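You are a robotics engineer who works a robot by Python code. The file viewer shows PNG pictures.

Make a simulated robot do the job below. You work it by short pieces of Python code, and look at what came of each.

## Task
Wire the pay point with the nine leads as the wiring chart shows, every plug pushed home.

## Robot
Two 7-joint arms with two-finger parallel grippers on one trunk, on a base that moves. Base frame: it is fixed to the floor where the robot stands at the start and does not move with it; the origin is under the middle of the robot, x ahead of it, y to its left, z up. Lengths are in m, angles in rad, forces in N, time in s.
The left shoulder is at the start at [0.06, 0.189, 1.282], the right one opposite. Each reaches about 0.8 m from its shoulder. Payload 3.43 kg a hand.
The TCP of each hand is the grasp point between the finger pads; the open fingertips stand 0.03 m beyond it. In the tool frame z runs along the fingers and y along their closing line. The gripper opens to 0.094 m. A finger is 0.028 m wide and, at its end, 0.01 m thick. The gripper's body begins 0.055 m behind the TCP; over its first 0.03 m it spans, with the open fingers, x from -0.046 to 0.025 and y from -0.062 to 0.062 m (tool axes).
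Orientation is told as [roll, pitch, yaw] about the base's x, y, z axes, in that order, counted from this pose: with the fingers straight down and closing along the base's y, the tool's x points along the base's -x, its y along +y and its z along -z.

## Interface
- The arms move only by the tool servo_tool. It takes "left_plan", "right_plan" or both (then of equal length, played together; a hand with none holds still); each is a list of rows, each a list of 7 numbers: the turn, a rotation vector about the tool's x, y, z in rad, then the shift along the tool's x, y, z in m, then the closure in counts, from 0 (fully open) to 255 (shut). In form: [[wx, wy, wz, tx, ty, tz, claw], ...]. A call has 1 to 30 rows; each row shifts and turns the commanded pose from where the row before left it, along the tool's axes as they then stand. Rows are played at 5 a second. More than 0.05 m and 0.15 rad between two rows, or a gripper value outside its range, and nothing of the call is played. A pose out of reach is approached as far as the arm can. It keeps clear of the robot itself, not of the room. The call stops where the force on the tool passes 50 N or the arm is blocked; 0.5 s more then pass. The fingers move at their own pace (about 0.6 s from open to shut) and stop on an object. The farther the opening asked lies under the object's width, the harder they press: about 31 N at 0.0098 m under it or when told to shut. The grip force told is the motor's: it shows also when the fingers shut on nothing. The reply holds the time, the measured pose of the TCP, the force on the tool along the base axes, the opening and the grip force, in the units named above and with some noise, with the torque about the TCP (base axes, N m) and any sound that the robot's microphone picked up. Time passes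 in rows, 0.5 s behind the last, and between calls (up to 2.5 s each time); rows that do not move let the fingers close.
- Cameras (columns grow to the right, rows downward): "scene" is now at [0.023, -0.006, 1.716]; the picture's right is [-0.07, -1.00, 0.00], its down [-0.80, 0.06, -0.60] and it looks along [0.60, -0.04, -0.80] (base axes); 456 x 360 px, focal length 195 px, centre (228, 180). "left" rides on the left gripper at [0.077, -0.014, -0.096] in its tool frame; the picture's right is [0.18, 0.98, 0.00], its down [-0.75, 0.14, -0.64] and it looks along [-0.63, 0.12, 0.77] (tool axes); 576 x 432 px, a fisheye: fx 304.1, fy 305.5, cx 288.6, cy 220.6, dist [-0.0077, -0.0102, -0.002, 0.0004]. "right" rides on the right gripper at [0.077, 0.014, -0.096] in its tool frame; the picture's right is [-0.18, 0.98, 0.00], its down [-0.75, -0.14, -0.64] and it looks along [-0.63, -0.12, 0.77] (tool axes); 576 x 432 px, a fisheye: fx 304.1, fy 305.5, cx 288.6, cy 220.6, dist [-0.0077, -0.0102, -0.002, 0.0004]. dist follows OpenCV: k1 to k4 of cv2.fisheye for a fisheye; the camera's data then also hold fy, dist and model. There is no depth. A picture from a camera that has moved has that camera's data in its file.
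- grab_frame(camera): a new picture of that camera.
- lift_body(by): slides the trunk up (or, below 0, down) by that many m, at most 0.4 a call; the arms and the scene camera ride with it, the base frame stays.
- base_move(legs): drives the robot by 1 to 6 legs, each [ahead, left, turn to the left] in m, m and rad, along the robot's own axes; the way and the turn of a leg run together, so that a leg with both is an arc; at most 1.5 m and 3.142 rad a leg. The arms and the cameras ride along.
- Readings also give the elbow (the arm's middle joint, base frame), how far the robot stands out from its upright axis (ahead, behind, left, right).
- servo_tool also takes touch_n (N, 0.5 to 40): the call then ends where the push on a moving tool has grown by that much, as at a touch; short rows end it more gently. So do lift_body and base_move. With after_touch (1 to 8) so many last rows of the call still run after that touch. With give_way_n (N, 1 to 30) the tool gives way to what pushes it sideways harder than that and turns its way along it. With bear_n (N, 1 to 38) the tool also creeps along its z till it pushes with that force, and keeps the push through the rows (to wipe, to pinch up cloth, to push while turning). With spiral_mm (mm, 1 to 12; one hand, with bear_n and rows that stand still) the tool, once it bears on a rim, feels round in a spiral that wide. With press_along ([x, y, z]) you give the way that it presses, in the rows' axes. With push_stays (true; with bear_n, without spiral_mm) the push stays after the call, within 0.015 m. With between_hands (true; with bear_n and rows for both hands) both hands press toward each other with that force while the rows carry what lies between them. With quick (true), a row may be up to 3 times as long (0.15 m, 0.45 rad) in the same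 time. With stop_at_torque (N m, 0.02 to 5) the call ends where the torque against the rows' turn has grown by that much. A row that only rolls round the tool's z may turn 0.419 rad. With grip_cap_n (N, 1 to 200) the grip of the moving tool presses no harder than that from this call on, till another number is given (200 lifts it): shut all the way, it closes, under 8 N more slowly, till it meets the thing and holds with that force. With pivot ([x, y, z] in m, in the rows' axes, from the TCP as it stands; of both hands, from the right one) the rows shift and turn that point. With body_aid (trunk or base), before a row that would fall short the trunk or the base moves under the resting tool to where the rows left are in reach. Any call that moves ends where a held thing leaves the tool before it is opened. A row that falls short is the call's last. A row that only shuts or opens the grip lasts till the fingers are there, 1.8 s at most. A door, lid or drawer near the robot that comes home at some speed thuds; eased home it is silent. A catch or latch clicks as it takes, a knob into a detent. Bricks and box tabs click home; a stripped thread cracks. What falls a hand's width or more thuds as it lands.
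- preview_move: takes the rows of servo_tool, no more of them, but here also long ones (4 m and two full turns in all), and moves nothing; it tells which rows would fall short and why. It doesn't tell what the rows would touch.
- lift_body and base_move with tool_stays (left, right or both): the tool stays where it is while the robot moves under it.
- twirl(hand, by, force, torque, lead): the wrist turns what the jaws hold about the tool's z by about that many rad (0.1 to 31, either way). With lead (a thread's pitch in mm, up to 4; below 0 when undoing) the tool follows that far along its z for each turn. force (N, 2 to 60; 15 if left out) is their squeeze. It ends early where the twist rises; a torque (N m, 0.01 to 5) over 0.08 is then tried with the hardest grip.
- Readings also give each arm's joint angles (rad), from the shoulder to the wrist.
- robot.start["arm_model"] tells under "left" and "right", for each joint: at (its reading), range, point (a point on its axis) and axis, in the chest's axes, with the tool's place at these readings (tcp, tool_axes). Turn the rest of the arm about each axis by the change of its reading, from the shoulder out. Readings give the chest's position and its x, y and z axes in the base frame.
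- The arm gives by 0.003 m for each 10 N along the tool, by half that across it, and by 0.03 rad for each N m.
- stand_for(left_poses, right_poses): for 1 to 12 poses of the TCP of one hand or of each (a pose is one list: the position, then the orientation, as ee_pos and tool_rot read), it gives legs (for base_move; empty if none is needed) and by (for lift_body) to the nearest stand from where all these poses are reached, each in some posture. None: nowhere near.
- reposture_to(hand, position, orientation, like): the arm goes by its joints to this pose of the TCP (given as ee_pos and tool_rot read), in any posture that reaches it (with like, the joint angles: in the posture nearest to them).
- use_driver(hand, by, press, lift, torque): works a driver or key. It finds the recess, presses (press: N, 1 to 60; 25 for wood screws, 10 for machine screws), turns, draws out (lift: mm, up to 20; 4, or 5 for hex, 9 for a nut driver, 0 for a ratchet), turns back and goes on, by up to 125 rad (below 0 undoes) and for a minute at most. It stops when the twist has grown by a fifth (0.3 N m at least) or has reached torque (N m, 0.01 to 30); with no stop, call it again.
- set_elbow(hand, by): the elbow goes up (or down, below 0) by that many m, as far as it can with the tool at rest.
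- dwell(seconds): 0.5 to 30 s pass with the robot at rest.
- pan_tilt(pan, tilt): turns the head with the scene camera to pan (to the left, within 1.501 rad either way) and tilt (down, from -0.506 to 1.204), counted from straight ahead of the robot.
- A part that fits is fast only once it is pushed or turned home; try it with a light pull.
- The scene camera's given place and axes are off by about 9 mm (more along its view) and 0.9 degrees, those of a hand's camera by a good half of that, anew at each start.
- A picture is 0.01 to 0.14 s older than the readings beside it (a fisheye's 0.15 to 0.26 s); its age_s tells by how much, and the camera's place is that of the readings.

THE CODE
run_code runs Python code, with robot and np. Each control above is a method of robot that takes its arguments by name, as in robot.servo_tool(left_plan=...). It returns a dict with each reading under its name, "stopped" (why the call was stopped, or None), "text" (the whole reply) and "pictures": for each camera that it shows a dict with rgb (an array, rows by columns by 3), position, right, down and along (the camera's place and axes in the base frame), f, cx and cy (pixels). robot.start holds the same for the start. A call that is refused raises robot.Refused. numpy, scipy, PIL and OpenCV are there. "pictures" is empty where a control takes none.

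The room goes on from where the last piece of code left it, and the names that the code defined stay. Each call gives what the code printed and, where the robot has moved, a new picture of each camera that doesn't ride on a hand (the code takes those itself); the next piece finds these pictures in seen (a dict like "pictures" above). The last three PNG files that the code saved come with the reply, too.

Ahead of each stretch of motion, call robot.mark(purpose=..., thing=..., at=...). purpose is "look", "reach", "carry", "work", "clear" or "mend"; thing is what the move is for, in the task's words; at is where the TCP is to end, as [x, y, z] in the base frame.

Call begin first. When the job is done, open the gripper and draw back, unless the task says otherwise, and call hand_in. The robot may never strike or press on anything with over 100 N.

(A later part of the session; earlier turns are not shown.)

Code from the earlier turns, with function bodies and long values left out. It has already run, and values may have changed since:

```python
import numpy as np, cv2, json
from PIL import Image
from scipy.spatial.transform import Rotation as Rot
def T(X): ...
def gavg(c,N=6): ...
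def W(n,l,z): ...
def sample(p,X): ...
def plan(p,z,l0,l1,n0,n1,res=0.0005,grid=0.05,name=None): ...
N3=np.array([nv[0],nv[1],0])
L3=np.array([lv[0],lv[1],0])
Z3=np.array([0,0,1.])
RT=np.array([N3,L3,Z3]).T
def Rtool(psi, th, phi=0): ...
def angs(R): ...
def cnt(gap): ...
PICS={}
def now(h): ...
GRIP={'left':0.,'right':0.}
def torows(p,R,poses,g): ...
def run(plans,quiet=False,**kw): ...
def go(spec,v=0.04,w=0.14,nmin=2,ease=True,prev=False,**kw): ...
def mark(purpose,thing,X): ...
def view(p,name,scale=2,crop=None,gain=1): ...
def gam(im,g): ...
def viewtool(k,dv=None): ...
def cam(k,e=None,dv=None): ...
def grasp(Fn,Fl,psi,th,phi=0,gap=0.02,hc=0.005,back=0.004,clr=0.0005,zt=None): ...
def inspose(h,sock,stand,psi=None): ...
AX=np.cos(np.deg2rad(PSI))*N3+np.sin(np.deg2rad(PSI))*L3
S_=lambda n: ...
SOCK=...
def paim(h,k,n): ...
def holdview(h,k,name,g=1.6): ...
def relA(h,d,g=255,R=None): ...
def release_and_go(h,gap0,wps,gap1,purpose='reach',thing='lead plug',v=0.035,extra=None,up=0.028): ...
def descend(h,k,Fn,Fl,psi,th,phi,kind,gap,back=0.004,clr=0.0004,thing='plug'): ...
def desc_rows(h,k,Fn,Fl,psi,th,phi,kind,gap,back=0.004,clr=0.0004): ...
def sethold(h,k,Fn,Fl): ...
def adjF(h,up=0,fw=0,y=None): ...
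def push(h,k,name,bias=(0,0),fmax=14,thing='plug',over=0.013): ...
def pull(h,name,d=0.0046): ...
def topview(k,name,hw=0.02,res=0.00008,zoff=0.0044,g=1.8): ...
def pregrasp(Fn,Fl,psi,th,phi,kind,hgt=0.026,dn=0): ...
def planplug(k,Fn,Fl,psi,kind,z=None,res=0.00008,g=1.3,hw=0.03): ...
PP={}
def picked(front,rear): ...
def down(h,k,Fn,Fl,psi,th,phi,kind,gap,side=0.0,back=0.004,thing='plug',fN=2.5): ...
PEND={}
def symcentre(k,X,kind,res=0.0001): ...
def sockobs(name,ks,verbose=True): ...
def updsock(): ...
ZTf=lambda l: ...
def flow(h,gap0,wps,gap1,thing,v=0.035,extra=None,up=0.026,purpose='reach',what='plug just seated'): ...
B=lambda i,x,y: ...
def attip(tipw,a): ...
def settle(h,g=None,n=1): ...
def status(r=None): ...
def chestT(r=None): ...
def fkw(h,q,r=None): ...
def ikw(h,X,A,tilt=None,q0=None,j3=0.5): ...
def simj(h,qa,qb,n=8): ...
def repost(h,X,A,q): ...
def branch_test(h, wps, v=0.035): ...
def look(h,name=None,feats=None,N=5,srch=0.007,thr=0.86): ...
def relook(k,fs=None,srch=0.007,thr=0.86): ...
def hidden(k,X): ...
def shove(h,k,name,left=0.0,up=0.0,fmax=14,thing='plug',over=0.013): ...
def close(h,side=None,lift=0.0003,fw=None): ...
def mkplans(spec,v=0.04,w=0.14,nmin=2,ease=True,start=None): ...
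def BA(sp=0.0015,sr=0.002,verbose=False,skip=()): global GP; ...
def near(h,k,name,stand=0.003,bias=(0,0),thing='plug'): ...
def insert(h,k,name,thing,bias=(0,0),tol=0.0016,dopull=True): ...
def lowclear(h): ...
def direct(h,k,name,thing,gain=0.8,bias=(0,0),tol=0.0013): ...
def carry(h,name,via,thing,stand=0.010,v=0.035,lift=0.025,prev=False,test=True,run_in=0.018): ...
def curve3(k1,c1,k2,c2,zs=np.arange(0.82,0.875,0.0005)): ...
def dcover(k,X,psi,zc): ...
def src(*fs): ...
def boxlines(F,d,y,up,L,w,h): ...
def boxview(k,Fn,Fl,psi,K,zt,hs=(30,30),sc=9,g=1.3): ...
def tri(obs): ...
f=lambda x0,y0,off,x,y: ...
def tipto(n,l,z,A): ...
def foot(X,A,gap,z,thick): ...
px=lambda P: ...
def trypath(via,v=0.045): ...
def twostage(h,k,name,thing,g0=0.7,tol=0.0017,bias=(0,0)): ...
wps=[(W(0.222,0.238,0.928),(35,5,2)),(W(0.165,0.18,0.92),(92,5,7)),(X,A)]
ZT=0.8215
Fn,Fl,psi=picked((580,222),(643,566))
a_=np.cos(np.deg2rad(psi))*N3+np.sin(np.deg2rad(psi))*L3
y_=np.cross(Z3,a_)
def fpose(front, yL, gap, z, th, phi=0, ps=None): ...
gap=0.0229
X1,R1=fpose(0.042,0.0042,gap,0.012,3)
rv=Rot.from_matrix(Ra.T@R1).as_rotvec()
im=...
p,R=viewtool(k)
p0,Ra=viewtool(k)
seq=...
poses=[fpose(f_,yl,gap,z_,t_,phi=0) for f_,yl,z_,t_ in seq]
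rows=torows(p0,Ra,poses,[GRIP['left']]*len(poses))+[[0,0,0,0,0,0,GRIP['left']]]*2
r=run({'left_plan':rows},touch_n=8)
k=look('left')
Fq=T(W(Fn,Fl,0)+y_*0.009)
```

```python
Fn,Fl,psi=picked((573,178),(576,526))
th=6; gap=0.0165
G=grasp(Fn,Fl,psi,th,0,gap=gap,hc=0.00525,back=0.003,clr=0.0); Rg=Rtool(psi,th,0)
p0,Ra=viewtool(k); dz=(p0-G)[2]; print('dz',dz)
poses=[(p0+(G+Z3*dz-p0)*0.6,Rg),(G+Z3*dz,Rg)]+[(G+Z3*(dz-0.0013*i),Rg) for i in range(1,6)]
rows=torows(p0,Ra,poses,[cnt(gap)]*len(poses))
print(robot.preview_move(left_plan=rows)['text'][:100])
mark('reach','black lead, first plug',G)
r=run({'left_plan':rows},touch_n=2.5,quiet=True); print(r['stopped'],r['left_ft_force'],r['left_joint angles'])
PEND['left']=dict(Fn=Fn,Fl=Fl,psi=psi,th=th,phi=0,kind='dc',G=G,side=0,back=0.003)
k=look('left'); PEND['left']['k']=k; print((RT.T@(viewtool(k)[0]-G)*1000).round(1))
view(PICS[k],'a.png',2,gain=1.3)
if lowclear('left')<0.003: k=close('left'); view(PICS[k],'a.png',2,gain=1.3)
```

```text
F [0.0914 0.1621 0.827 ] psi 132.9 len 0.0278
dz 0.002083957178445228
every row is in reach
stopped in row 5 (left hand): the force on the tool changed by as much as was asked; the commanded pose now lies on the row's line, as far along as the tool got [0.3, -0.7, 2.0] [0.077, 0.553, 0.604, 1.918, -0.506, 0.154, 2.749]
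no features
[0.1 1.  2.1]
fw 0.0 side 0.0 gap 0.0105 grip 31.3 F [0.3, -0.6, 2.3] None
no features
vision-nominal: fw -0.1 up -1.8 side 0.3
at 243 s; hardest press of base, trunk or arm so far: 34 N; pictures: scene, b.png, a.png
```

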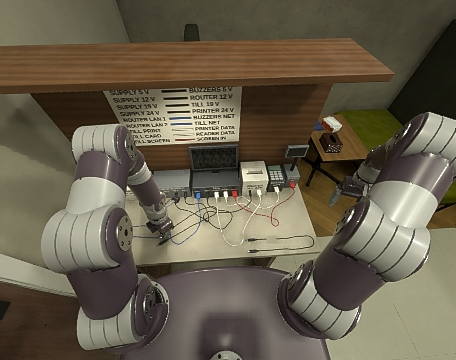

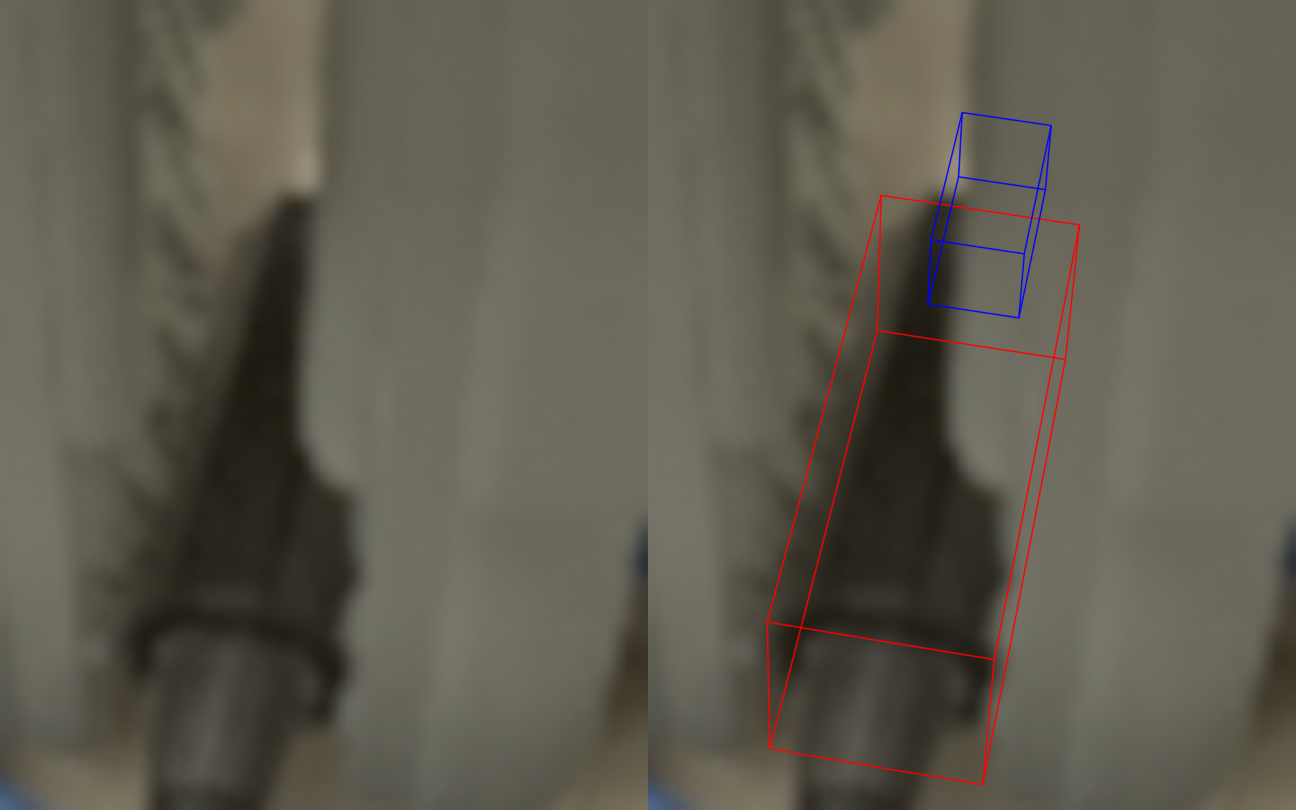

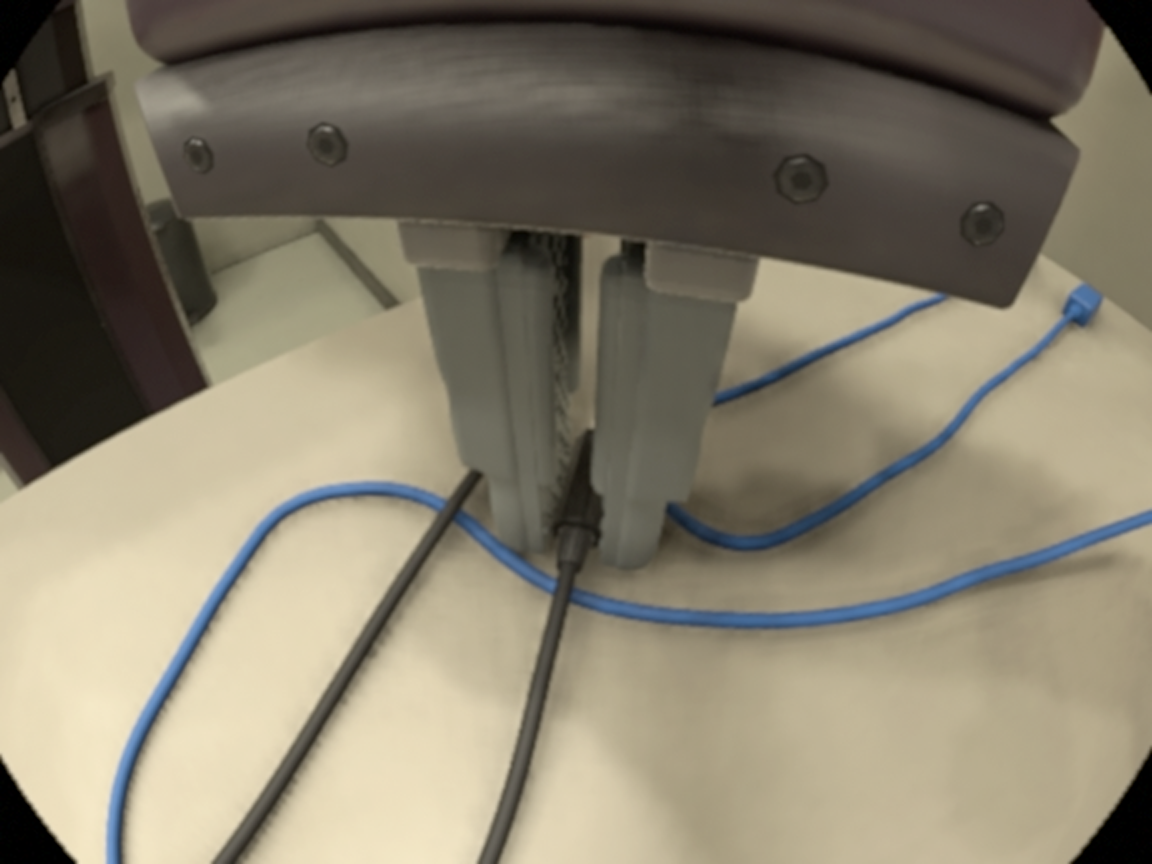

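```python
adjF('left',up=0.0004,fw=0.0012)
via=[(W(0.125,0.147,0.893),(108,6,0)),(W(0.165,0.152,0.90),(62,5,0)),(W(0.203,0.154,0.897),(18,5,0))]
k2=carry('left','SUPPLY 12',via,'black lead, first plug',lift=0.02,v=0.03,run_in=0.014,off=(0,0.001))
if k2: k=k2
```

```text
left pos [0.2324 0.1526 0.8917] ang [0.7 6.2 0.3] F [-0.5 -0.3  0.6] gap 0.0105 grip 30.9 q [0.106, 0.864, -0.002, 1.936, 0.021, 0.236, -0.11]
t 248.1 stopped None ["left joints allow a turn about the tool's z of: [2.793, -3.142]", 'hardest press of base, trunk or arm so far: 34 N', 'stops so far: 1']
chest 1.159 | left elbow n 0.086 z 1.337 shelf 0.055 J5 0.02 J6 0.24 | right elbow n -0.014 z 1.379 shelf 0.149 J5 -0.04 J6 0.76
L185 n 14 rms 0.09 d [-0.6  1.6 -0.6] [ 0.02 -0.01 -0.04] sd [0.09 0.15 0.11]
standoff 10.9 left -1.03 up 1.95 mm; yaw -0.22 pitch 0.14 roll 0.26
at 248 s; hardest press of base, trunk or arm so far: 34 N; pictures: scene, a.png, b.png, c.png
```

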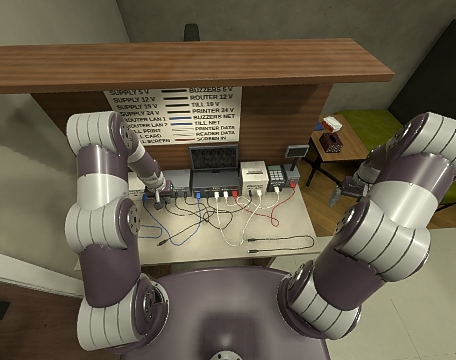

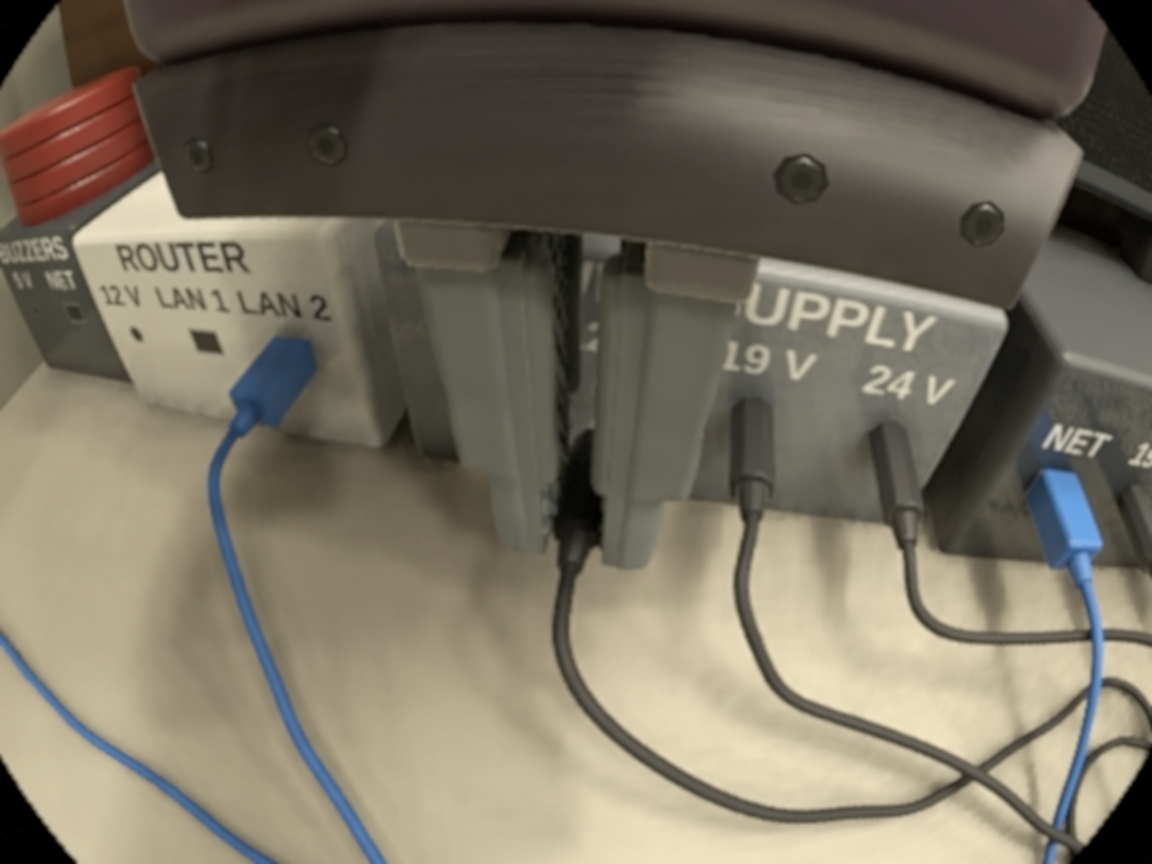

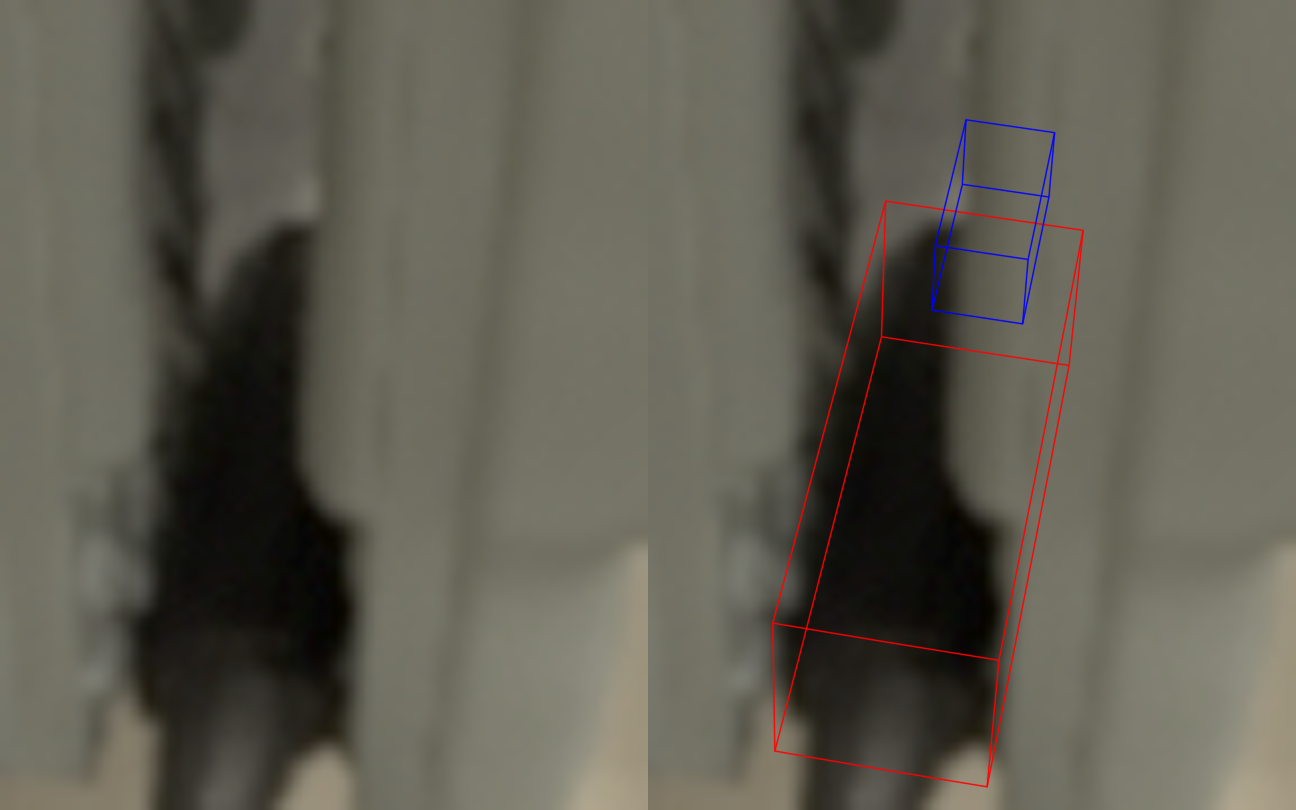

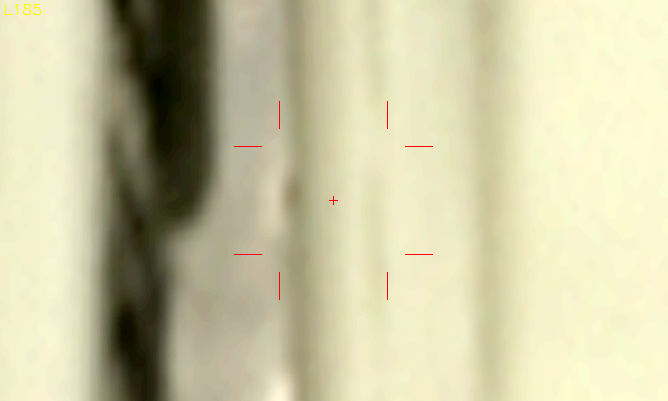

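```python
k,ok=twostage('left',k,'SUPPLY 12','black lead, first plug'); print(k,ok); view(PICS[k],'a.png',2,gain=1.3)
ps=gavg('scene',10); plan(ps,0.825,0.34,-0.14,-0.02,0.31,0.0004,name='c.png');
```

```text
near: F [ 0.1  0.2 -0.1] None
L186 n 14 rms 0.09 d [ 0.1 -0.8 -0.5] [ 0.02 -0.01 -0.05] sd [0.09 0.15 0.1 ]
standoff 3.6 left -0.30 up 0.86 mm; yaw -0.24 pitch 0.14 roll 0.25
push: stopped in row 12 (l ['heard: snap'] F [-6.3 -0.3  3.2]
chest 1.159 | left elbow n 0.094 z 1.328 shelf 0.052 J5 0.03 J6 0.33 | right elbow n -0.013 z 1.377 shelf 0.148 J5 -0.04 J6 0.76
L187 n 11 rms 0.1 d [-0.7 -0.4  1.4] [-0.04  0.01 -0.02] sd [0.12 0.15 0.12]
standoff -10.4 left 0.11 up 0.37 mm; yaw -0.09 pitch -0.68 roll -0.14
pull: F [1.4 1.  1.6] gap 0.0106 None []
L188 n 12 rms 0.12 d [-0.3  1.   0.7] [-0.07  0.03 -0.04] sd [0.12 0.15 0.12]
standoff -10.5 left 0.05 up 0.43 mm; yaw 0.03 pitch 0.22 roll -0.07
L188 True
at 253 s; hardest press of base, trunk or arm so far: 34 N; pictures: scene, b.png, a.png, c.png
```

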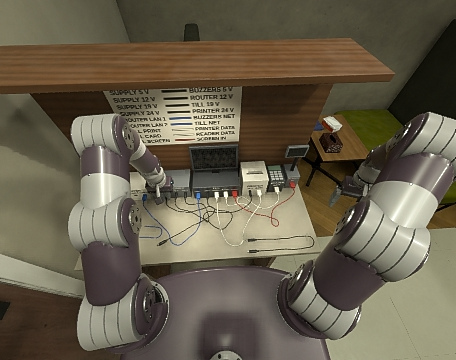

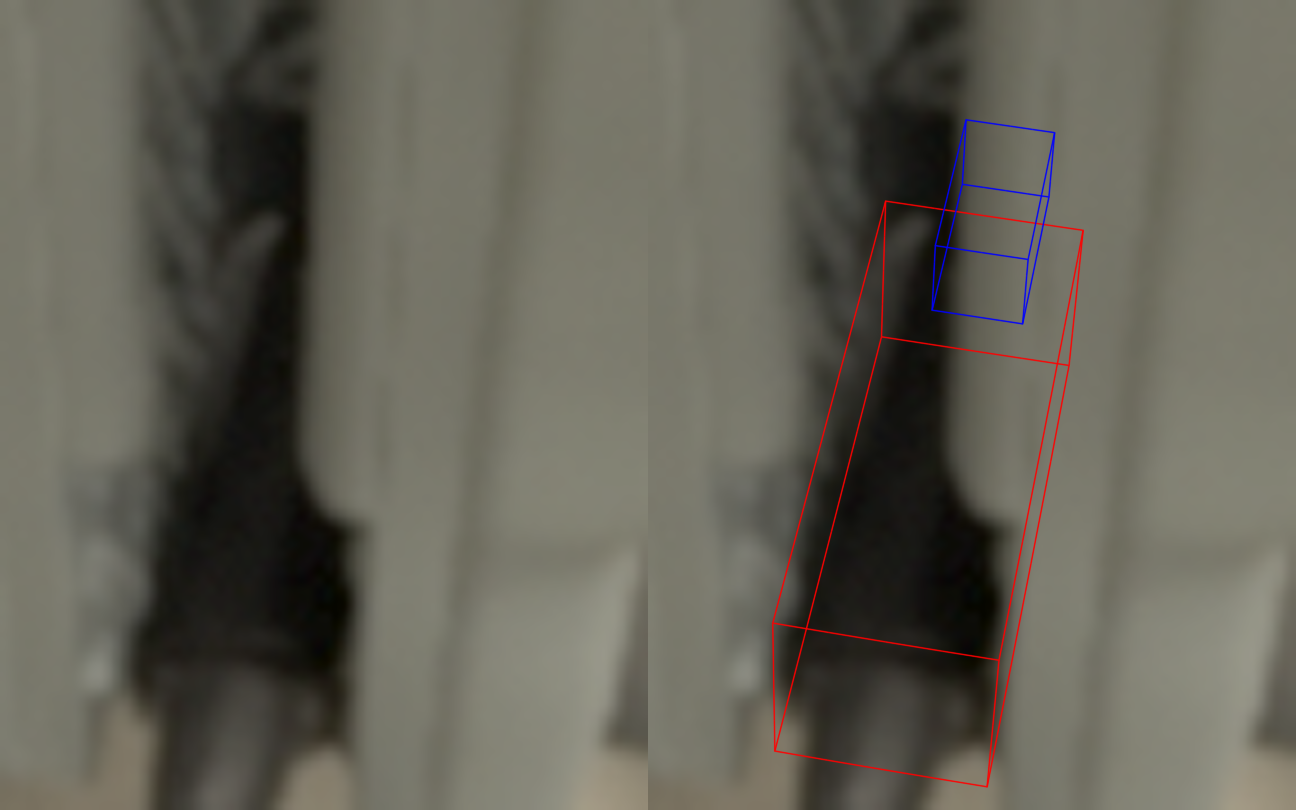

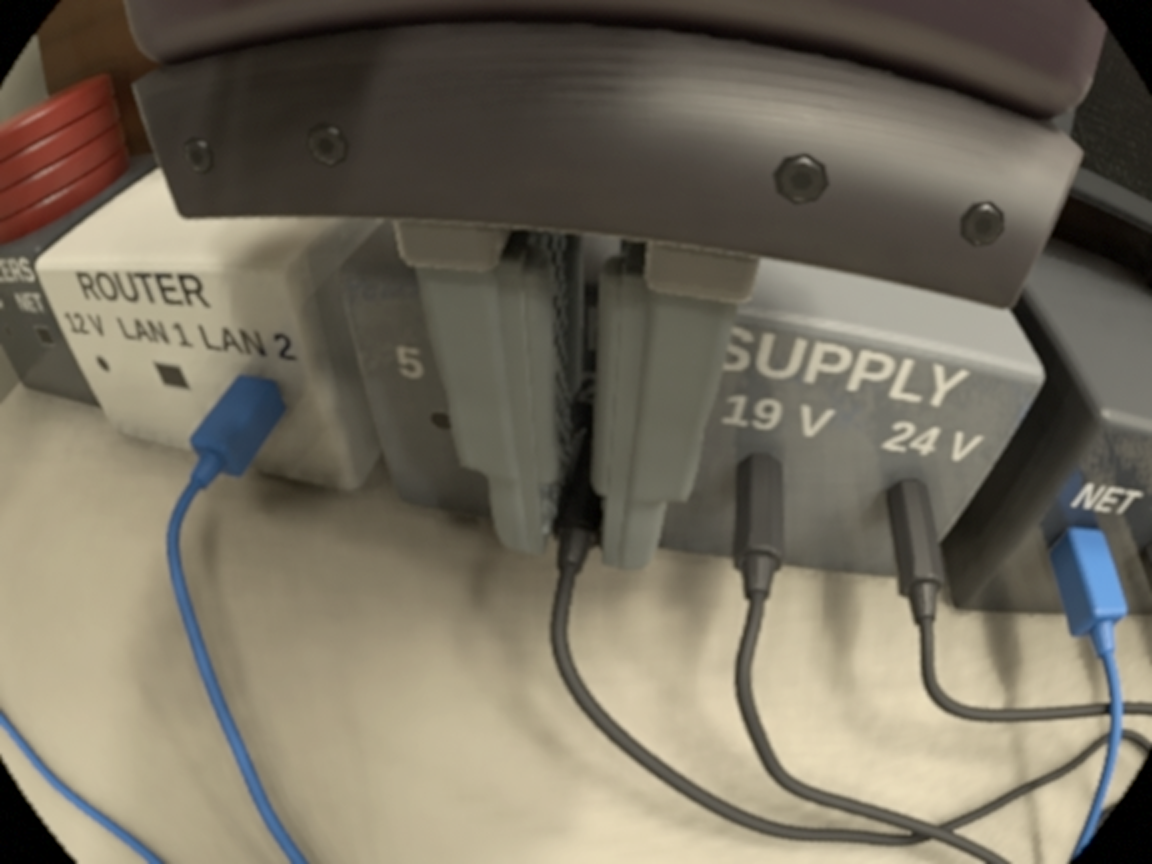

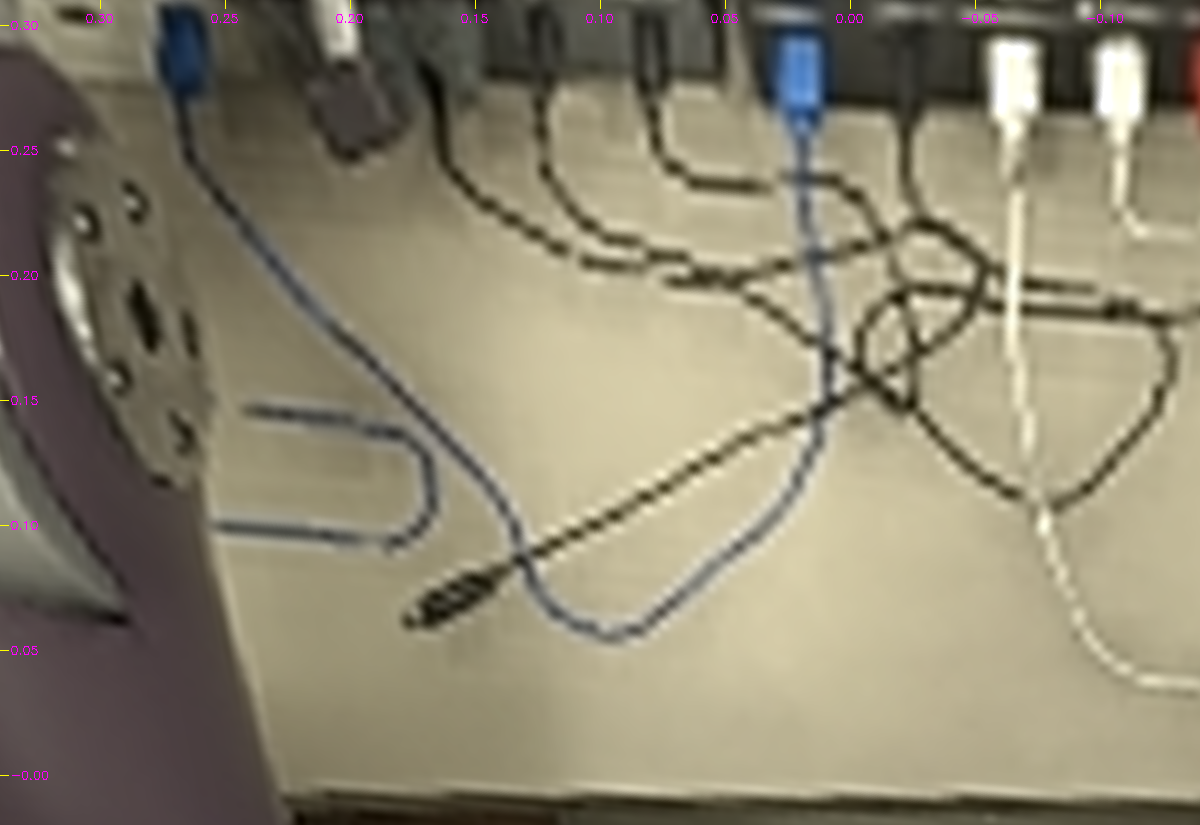

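```python
ZT=0.8213
Fn,Fl,psi=0.060,0.170,118
X,A=pregrasp(Fn,Fl,psi,5,6,'dc',hgt=0.028); print(T(X))
wps=[(W(0.215,0.155,0.925),(35,4,1)),(W(0.14,0.153,0.912),(88,4,4)),(X,A)]
bt=branch_test('left',wps); print(bt)
if 'every row' in bt[1] or ('row %d (row'%(bt[0]+1) in bt[1] and 'joint 6' in bt[1]):
    r=flow('left',0.0195,wps,0.0195,'black lead, second plug',v=0.035,what='black plug in SUPPLY 12')
    if r:
        status(); k=look('left'); view(PICS[k],'a.png',2,gain=1.3); Image.fromarray(planplug(k,Fn,Fl,psi,'dc',z=ZT+0.0055)).save('b.png')
```

```text
[0.0759 0.1524 0.882 ]
(17, 'every row is in reach')
opened: gap 0.0197 F [-1.1, 0.1, 0.8] None
left pos [0.0768 0.1537 0.8804] ang [118.1   4.8   5.9] F [-0.3  0.1 -0.4] gap 0.0197 grip 0.0 q [0.131, 0.621, 0.314, 2.189, -0.29, 0.148, 2.22]
t 257.7 stopped None ["left joints allow a turn about the tool's z of: [5.236, -0.873]", 'hardest press of base, trunk or arm so far: 34 N', 'stops so far: 1']
chest z 1.1574
chest 1.157 | left elbow n 0.067 z 1.356 shelf 0.069 J5 -0.29 J6 0.15 | right elbow n -0.016 z 1.378 shelf 0.151 J5 -0.04 J6 0.76
no features
at 258 s; hardest press of base, trunk or arm so far: 34 N; pictures: scene, a.png, b.png
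```

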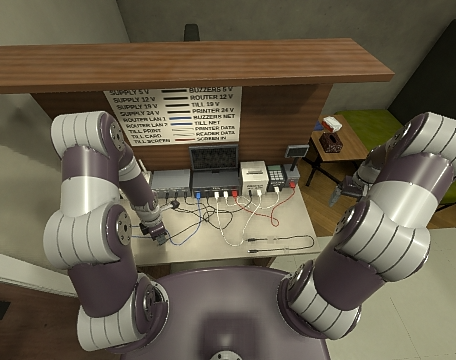

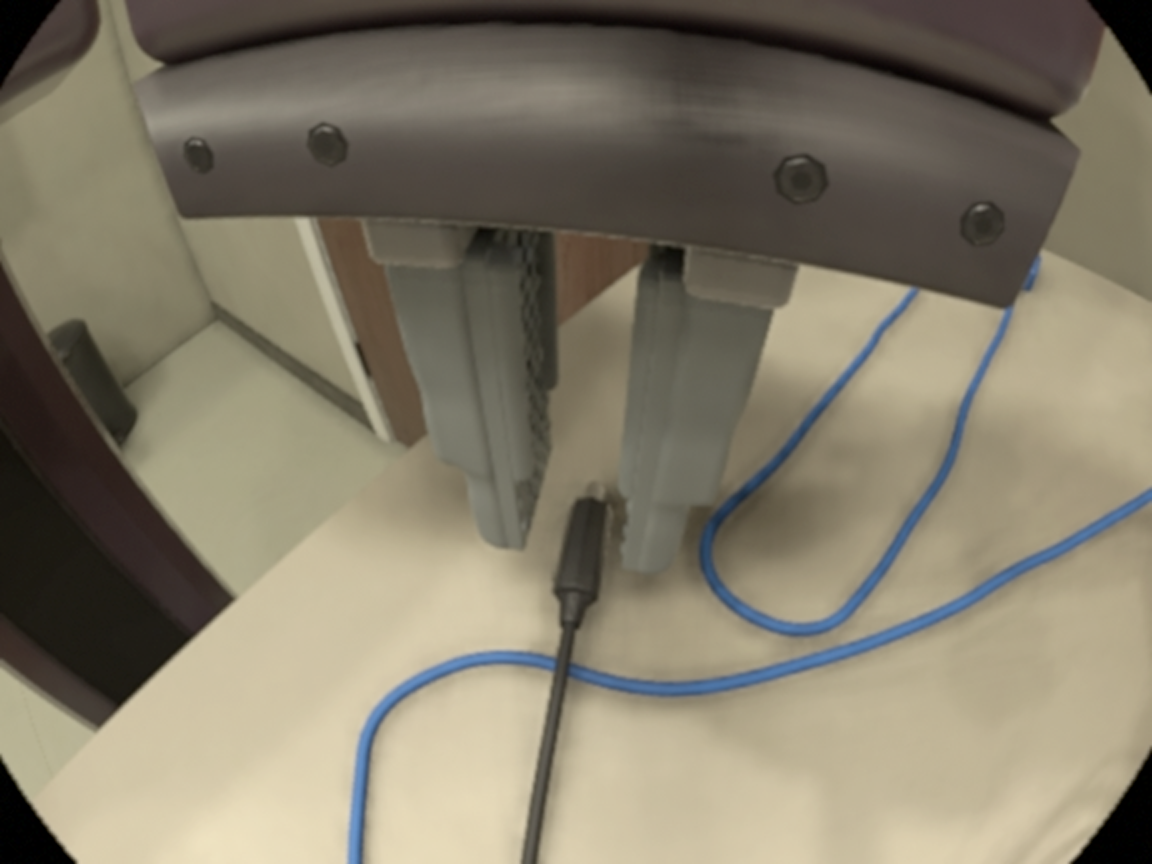

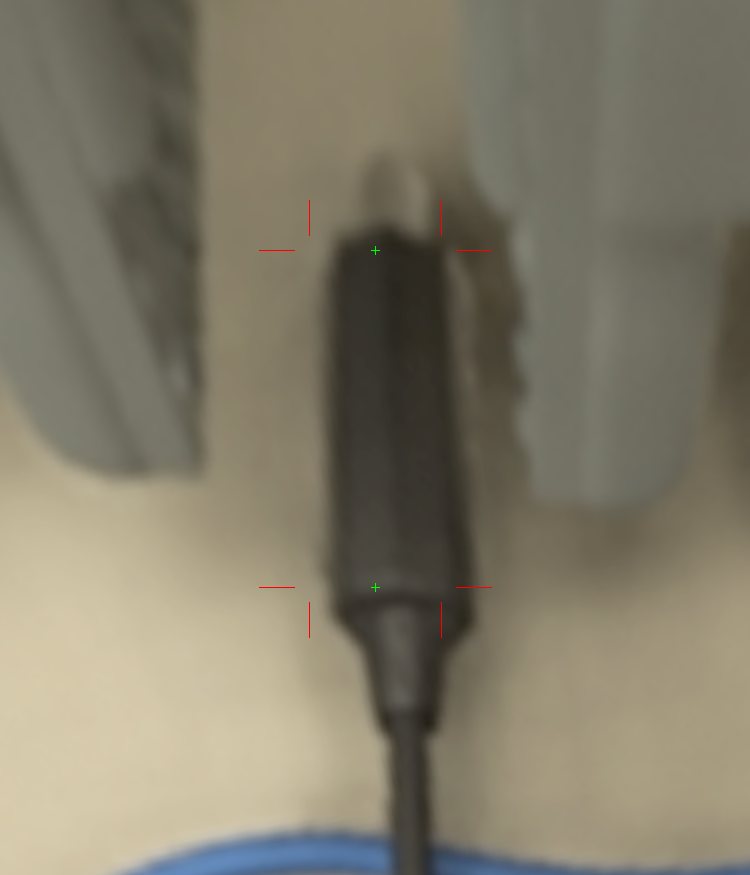

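```python
Fn,Fl,psi=picked((394,272),(404,620))
k2=down('left',k,Fn,Fl,psi,5,6,'dc',0.0197,thing='black lead, second plug')
if k2:
    k=k2
    if lowclear('left')<0.0035: k=close('left'); view(PICS[k],'a.png',2,gain=1.3)
```

```text
F [0.0622 0.1692 0.8268] psi 119.6 len 0.0279
down: stopped in row 9 (left hand):  reading-target [-1.3 -0.2 -0.9] F [-0.2, 1.4, 1.4] q [0.131, 0.661, 0.422, 2.093, -0.394, 0.11, 2.353]
no features
seen-target [ 0.3  1.1 -0.6] tips over counter -0.8 mm ang [119.6   5.2   6.2]
fw 0.0 side 0.0 gap 0.0105 grip 30.4 F [-0.6, -0.6, 0.5] None
no features
vision-nominal: fw -1.4 up -1.4 side 0.9
at 261 s; hardest press of base, trunk or arm so far: 34 N; pictures: scene, b.png, a.png
```

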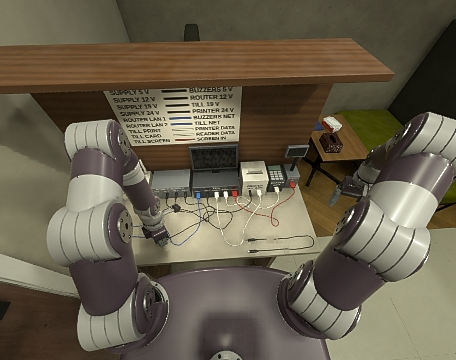

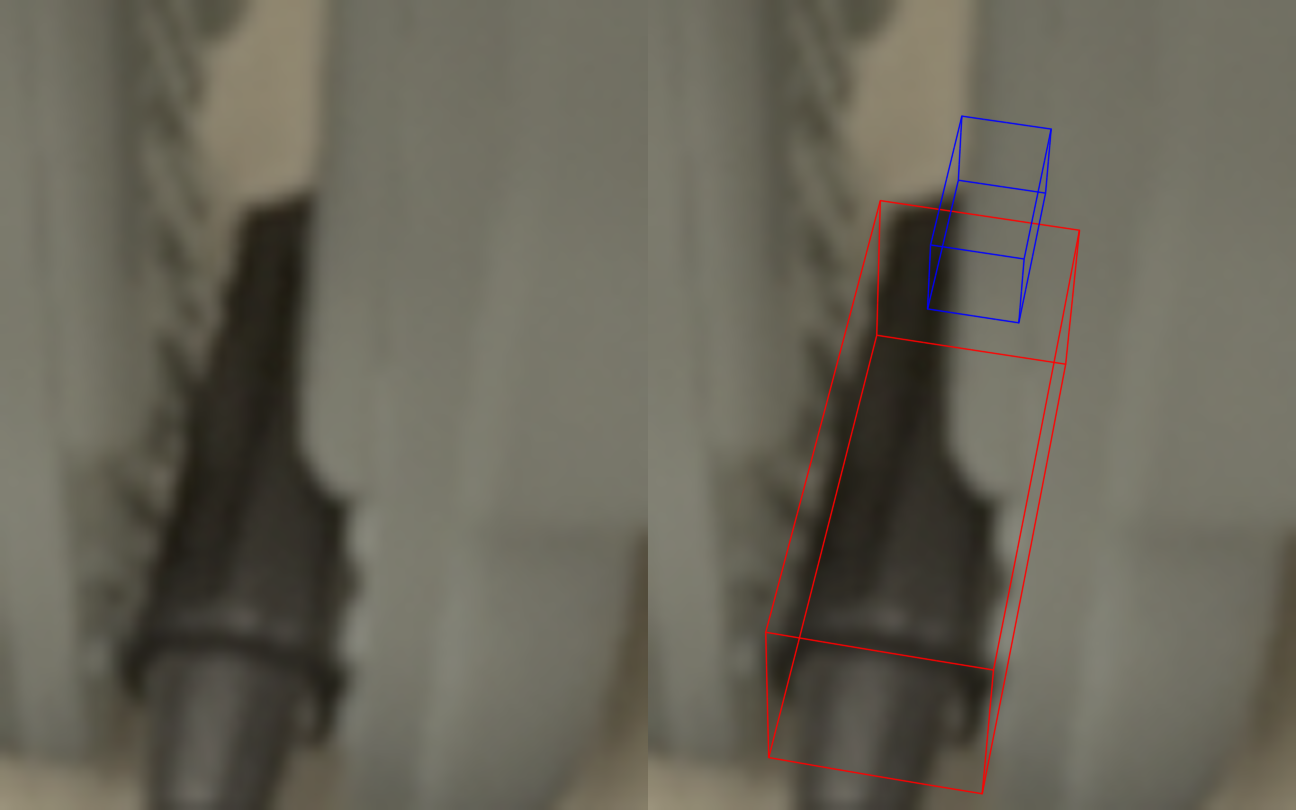

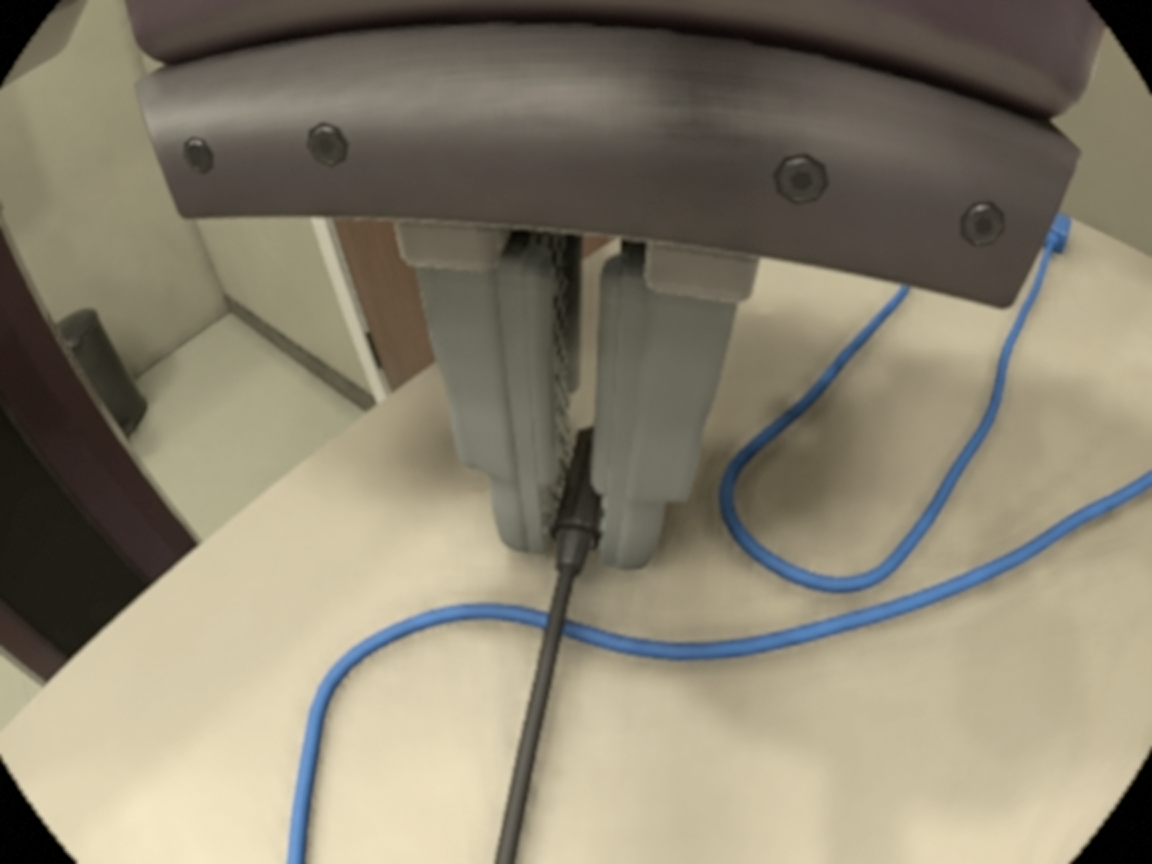

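```python
adjF('left',up=-0.0002,fw=0.0009)
p,R=now('left'); Xe,Ae=inspose('left',SOCK['ROUTER 12'],0.010)
wps=[(p-R[:,2]*0.022+N3*0.004+L3*0.006,(117,5,6)),(W(0.125,0.205,0.893),(92,5,3)),(W(0.18,0.275,0.895),(55,5,0))]
print(branch_test('left',wps))
mark('carry','black lead, second plug to ROUTER 12',Xe)
r=go({'left':(wps,255)},v=0.03); status()
k=look('left'); view(PICS[k],'a.png',2,gain=1.3)
ps=gavg('scene',10); plan(ps,0.825,0.34,-0.14,-0.02,0.31,0.0004,name='c.png');
```

```text
(10, 'every row is in reach')
left pos [0.179  0.273  0.8959] ang [55.2  5.2 -0.1] F [0.3 0.7 0.1] gap 0.0105 grip 31.4 q [0.407, 0.812, 0.037, 1.981, -0.199, 0.241, 0.754]
t 263.5 stopped None ["left joints allow a turn about the tool's z of: [3.665, -2.269]", 'hardest press of base, trunk or arm so far: 34 N', 'stops so far: 1']
  err left [ 0.61 -1.4  -0.18] [0.25 0.02 0.02]
chest 1.157 | left elbow n 0.060 z 1.348 shelf 0.078 J5 -0.20 J6 0.24 | right elbow n -0.016 z 1.378 shelf 0.151 J5 -0.04 J6 0.76
L192 n 6 rms 0.06 d [-1.6 -0.4  1.3] [ 0.   -0.01 -0.  ] sd [0.21 0.15 0.21]
at 264 s; hardest press of base, trunk or arm so far: 34 N; pictures: scene, a.png, c.png
```

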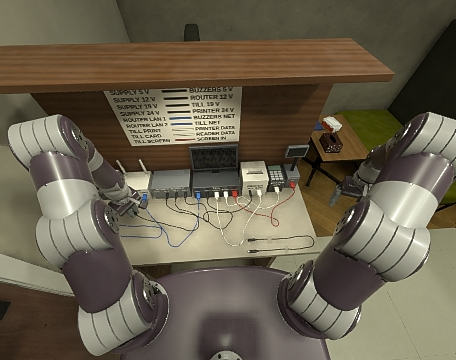

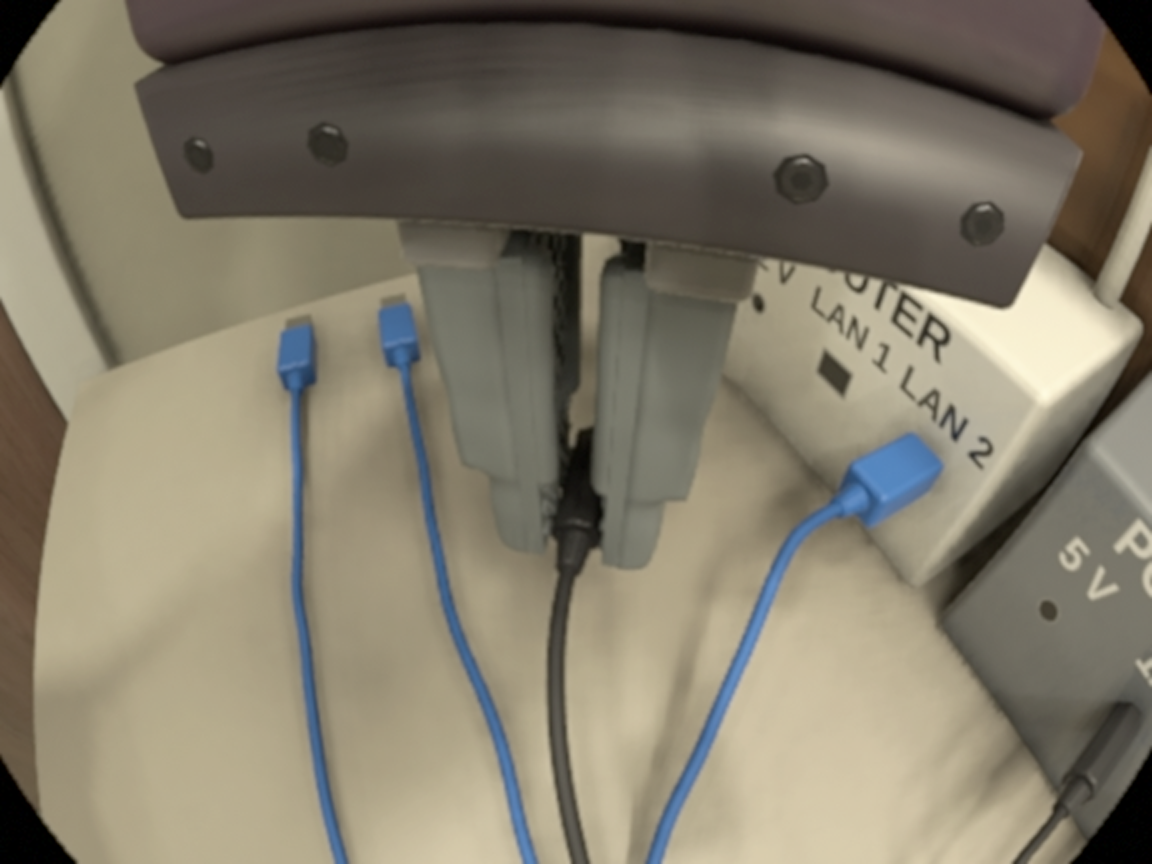

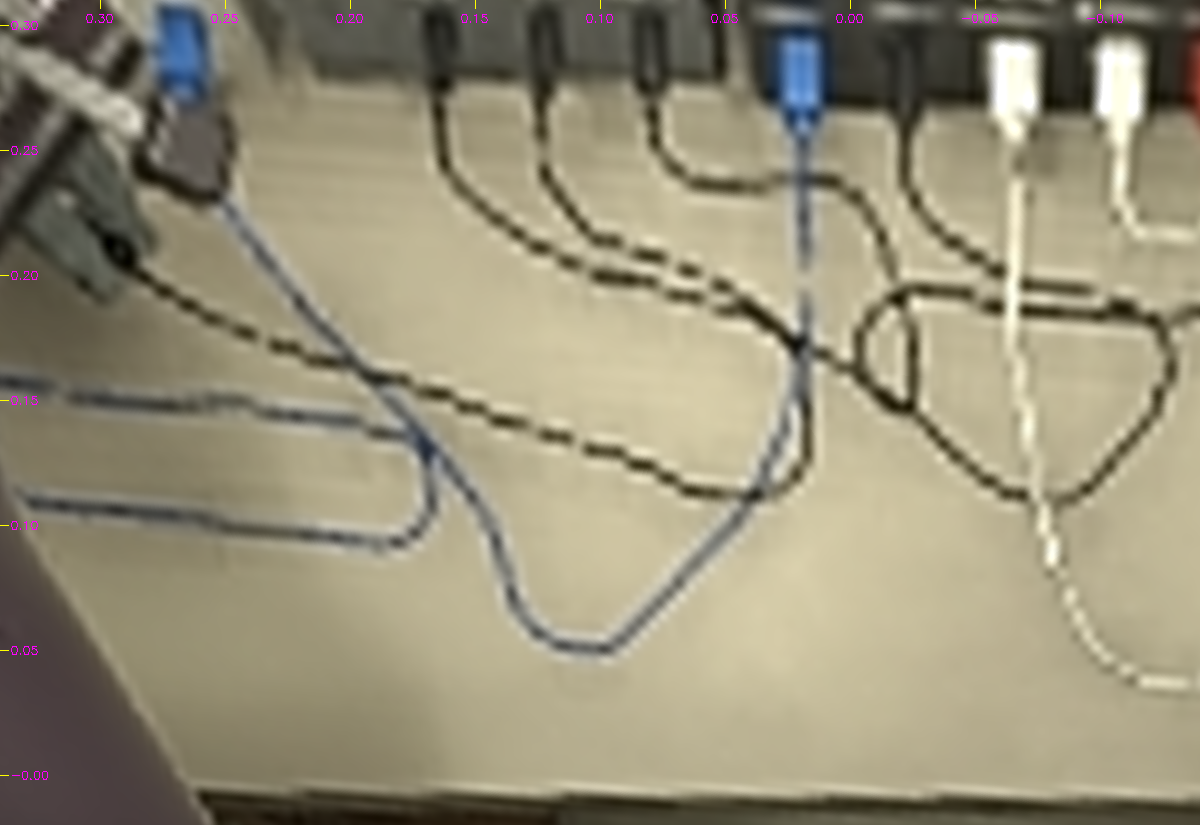

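```python
Xe,Ae=inspose('left',SOCK['ROUTER 12'],0.010); Xe=Xe+Z3*0.0005
wps=[(W(0.203,0.317,0.894),(22,5,0)),(Xe-AX*0.010,Ae),(Xe,Ae)]
mark('carry','black lead, second plug to ROUTER 12',Xe)
r=go({'left':(wps,255)},v=0.015,touch_n=4); status()
k=look('left','ROUTER 12'); view(PICS[k],'a.png',2,gain=1.3); holdview('left',k,'b.png',g=1.5)
ps=gavg('scene',10); plan(ps,0.825,0.34,-0.14,-0.02,0.31,0.0004,name='c.png');
```

```text
left pos [0.231  0.3323 0.8912] ang [ 0.9  5.4 -0.2] F [-0.1  0.3  0.3] gap 0.0105 grip 30.8 q [0.52, 0.974, -0.033, 1.682, 0.117, 0.436, -0.606]
t 267.4 stopped None ["left joints allow a turn about the tool's z of: [2.269, -3.491]", 'hardest press of base, trunk or arm so far: 34 N', 'stops so far: 1']
  err left [-2.21  1.36  0.34] [ 0.02  0.09 -0.26]
chest 1.157 | left elbow n 0.065 z 1.314 shelf 0.084 J5 0.12 J6 0.44 | right elbow n -0.016 z 1.378 shelf 0.151 J5 -0.04 J6 0.76
L193 n 8 rms 0.16 d [ 0.8 -0.8  0.5] [ 0.04 -0.02 -0.11] sd [0.1  0.14 0.1 ]
standoff 11.3 left 0.42 up 1.38 mm; yaw -0.09 pitch 0.09 roll -0.21
at 267 s; hardest press of base, trunk or arm so far: 34 N; pictures: scene, a.png, b.png, c.png
```

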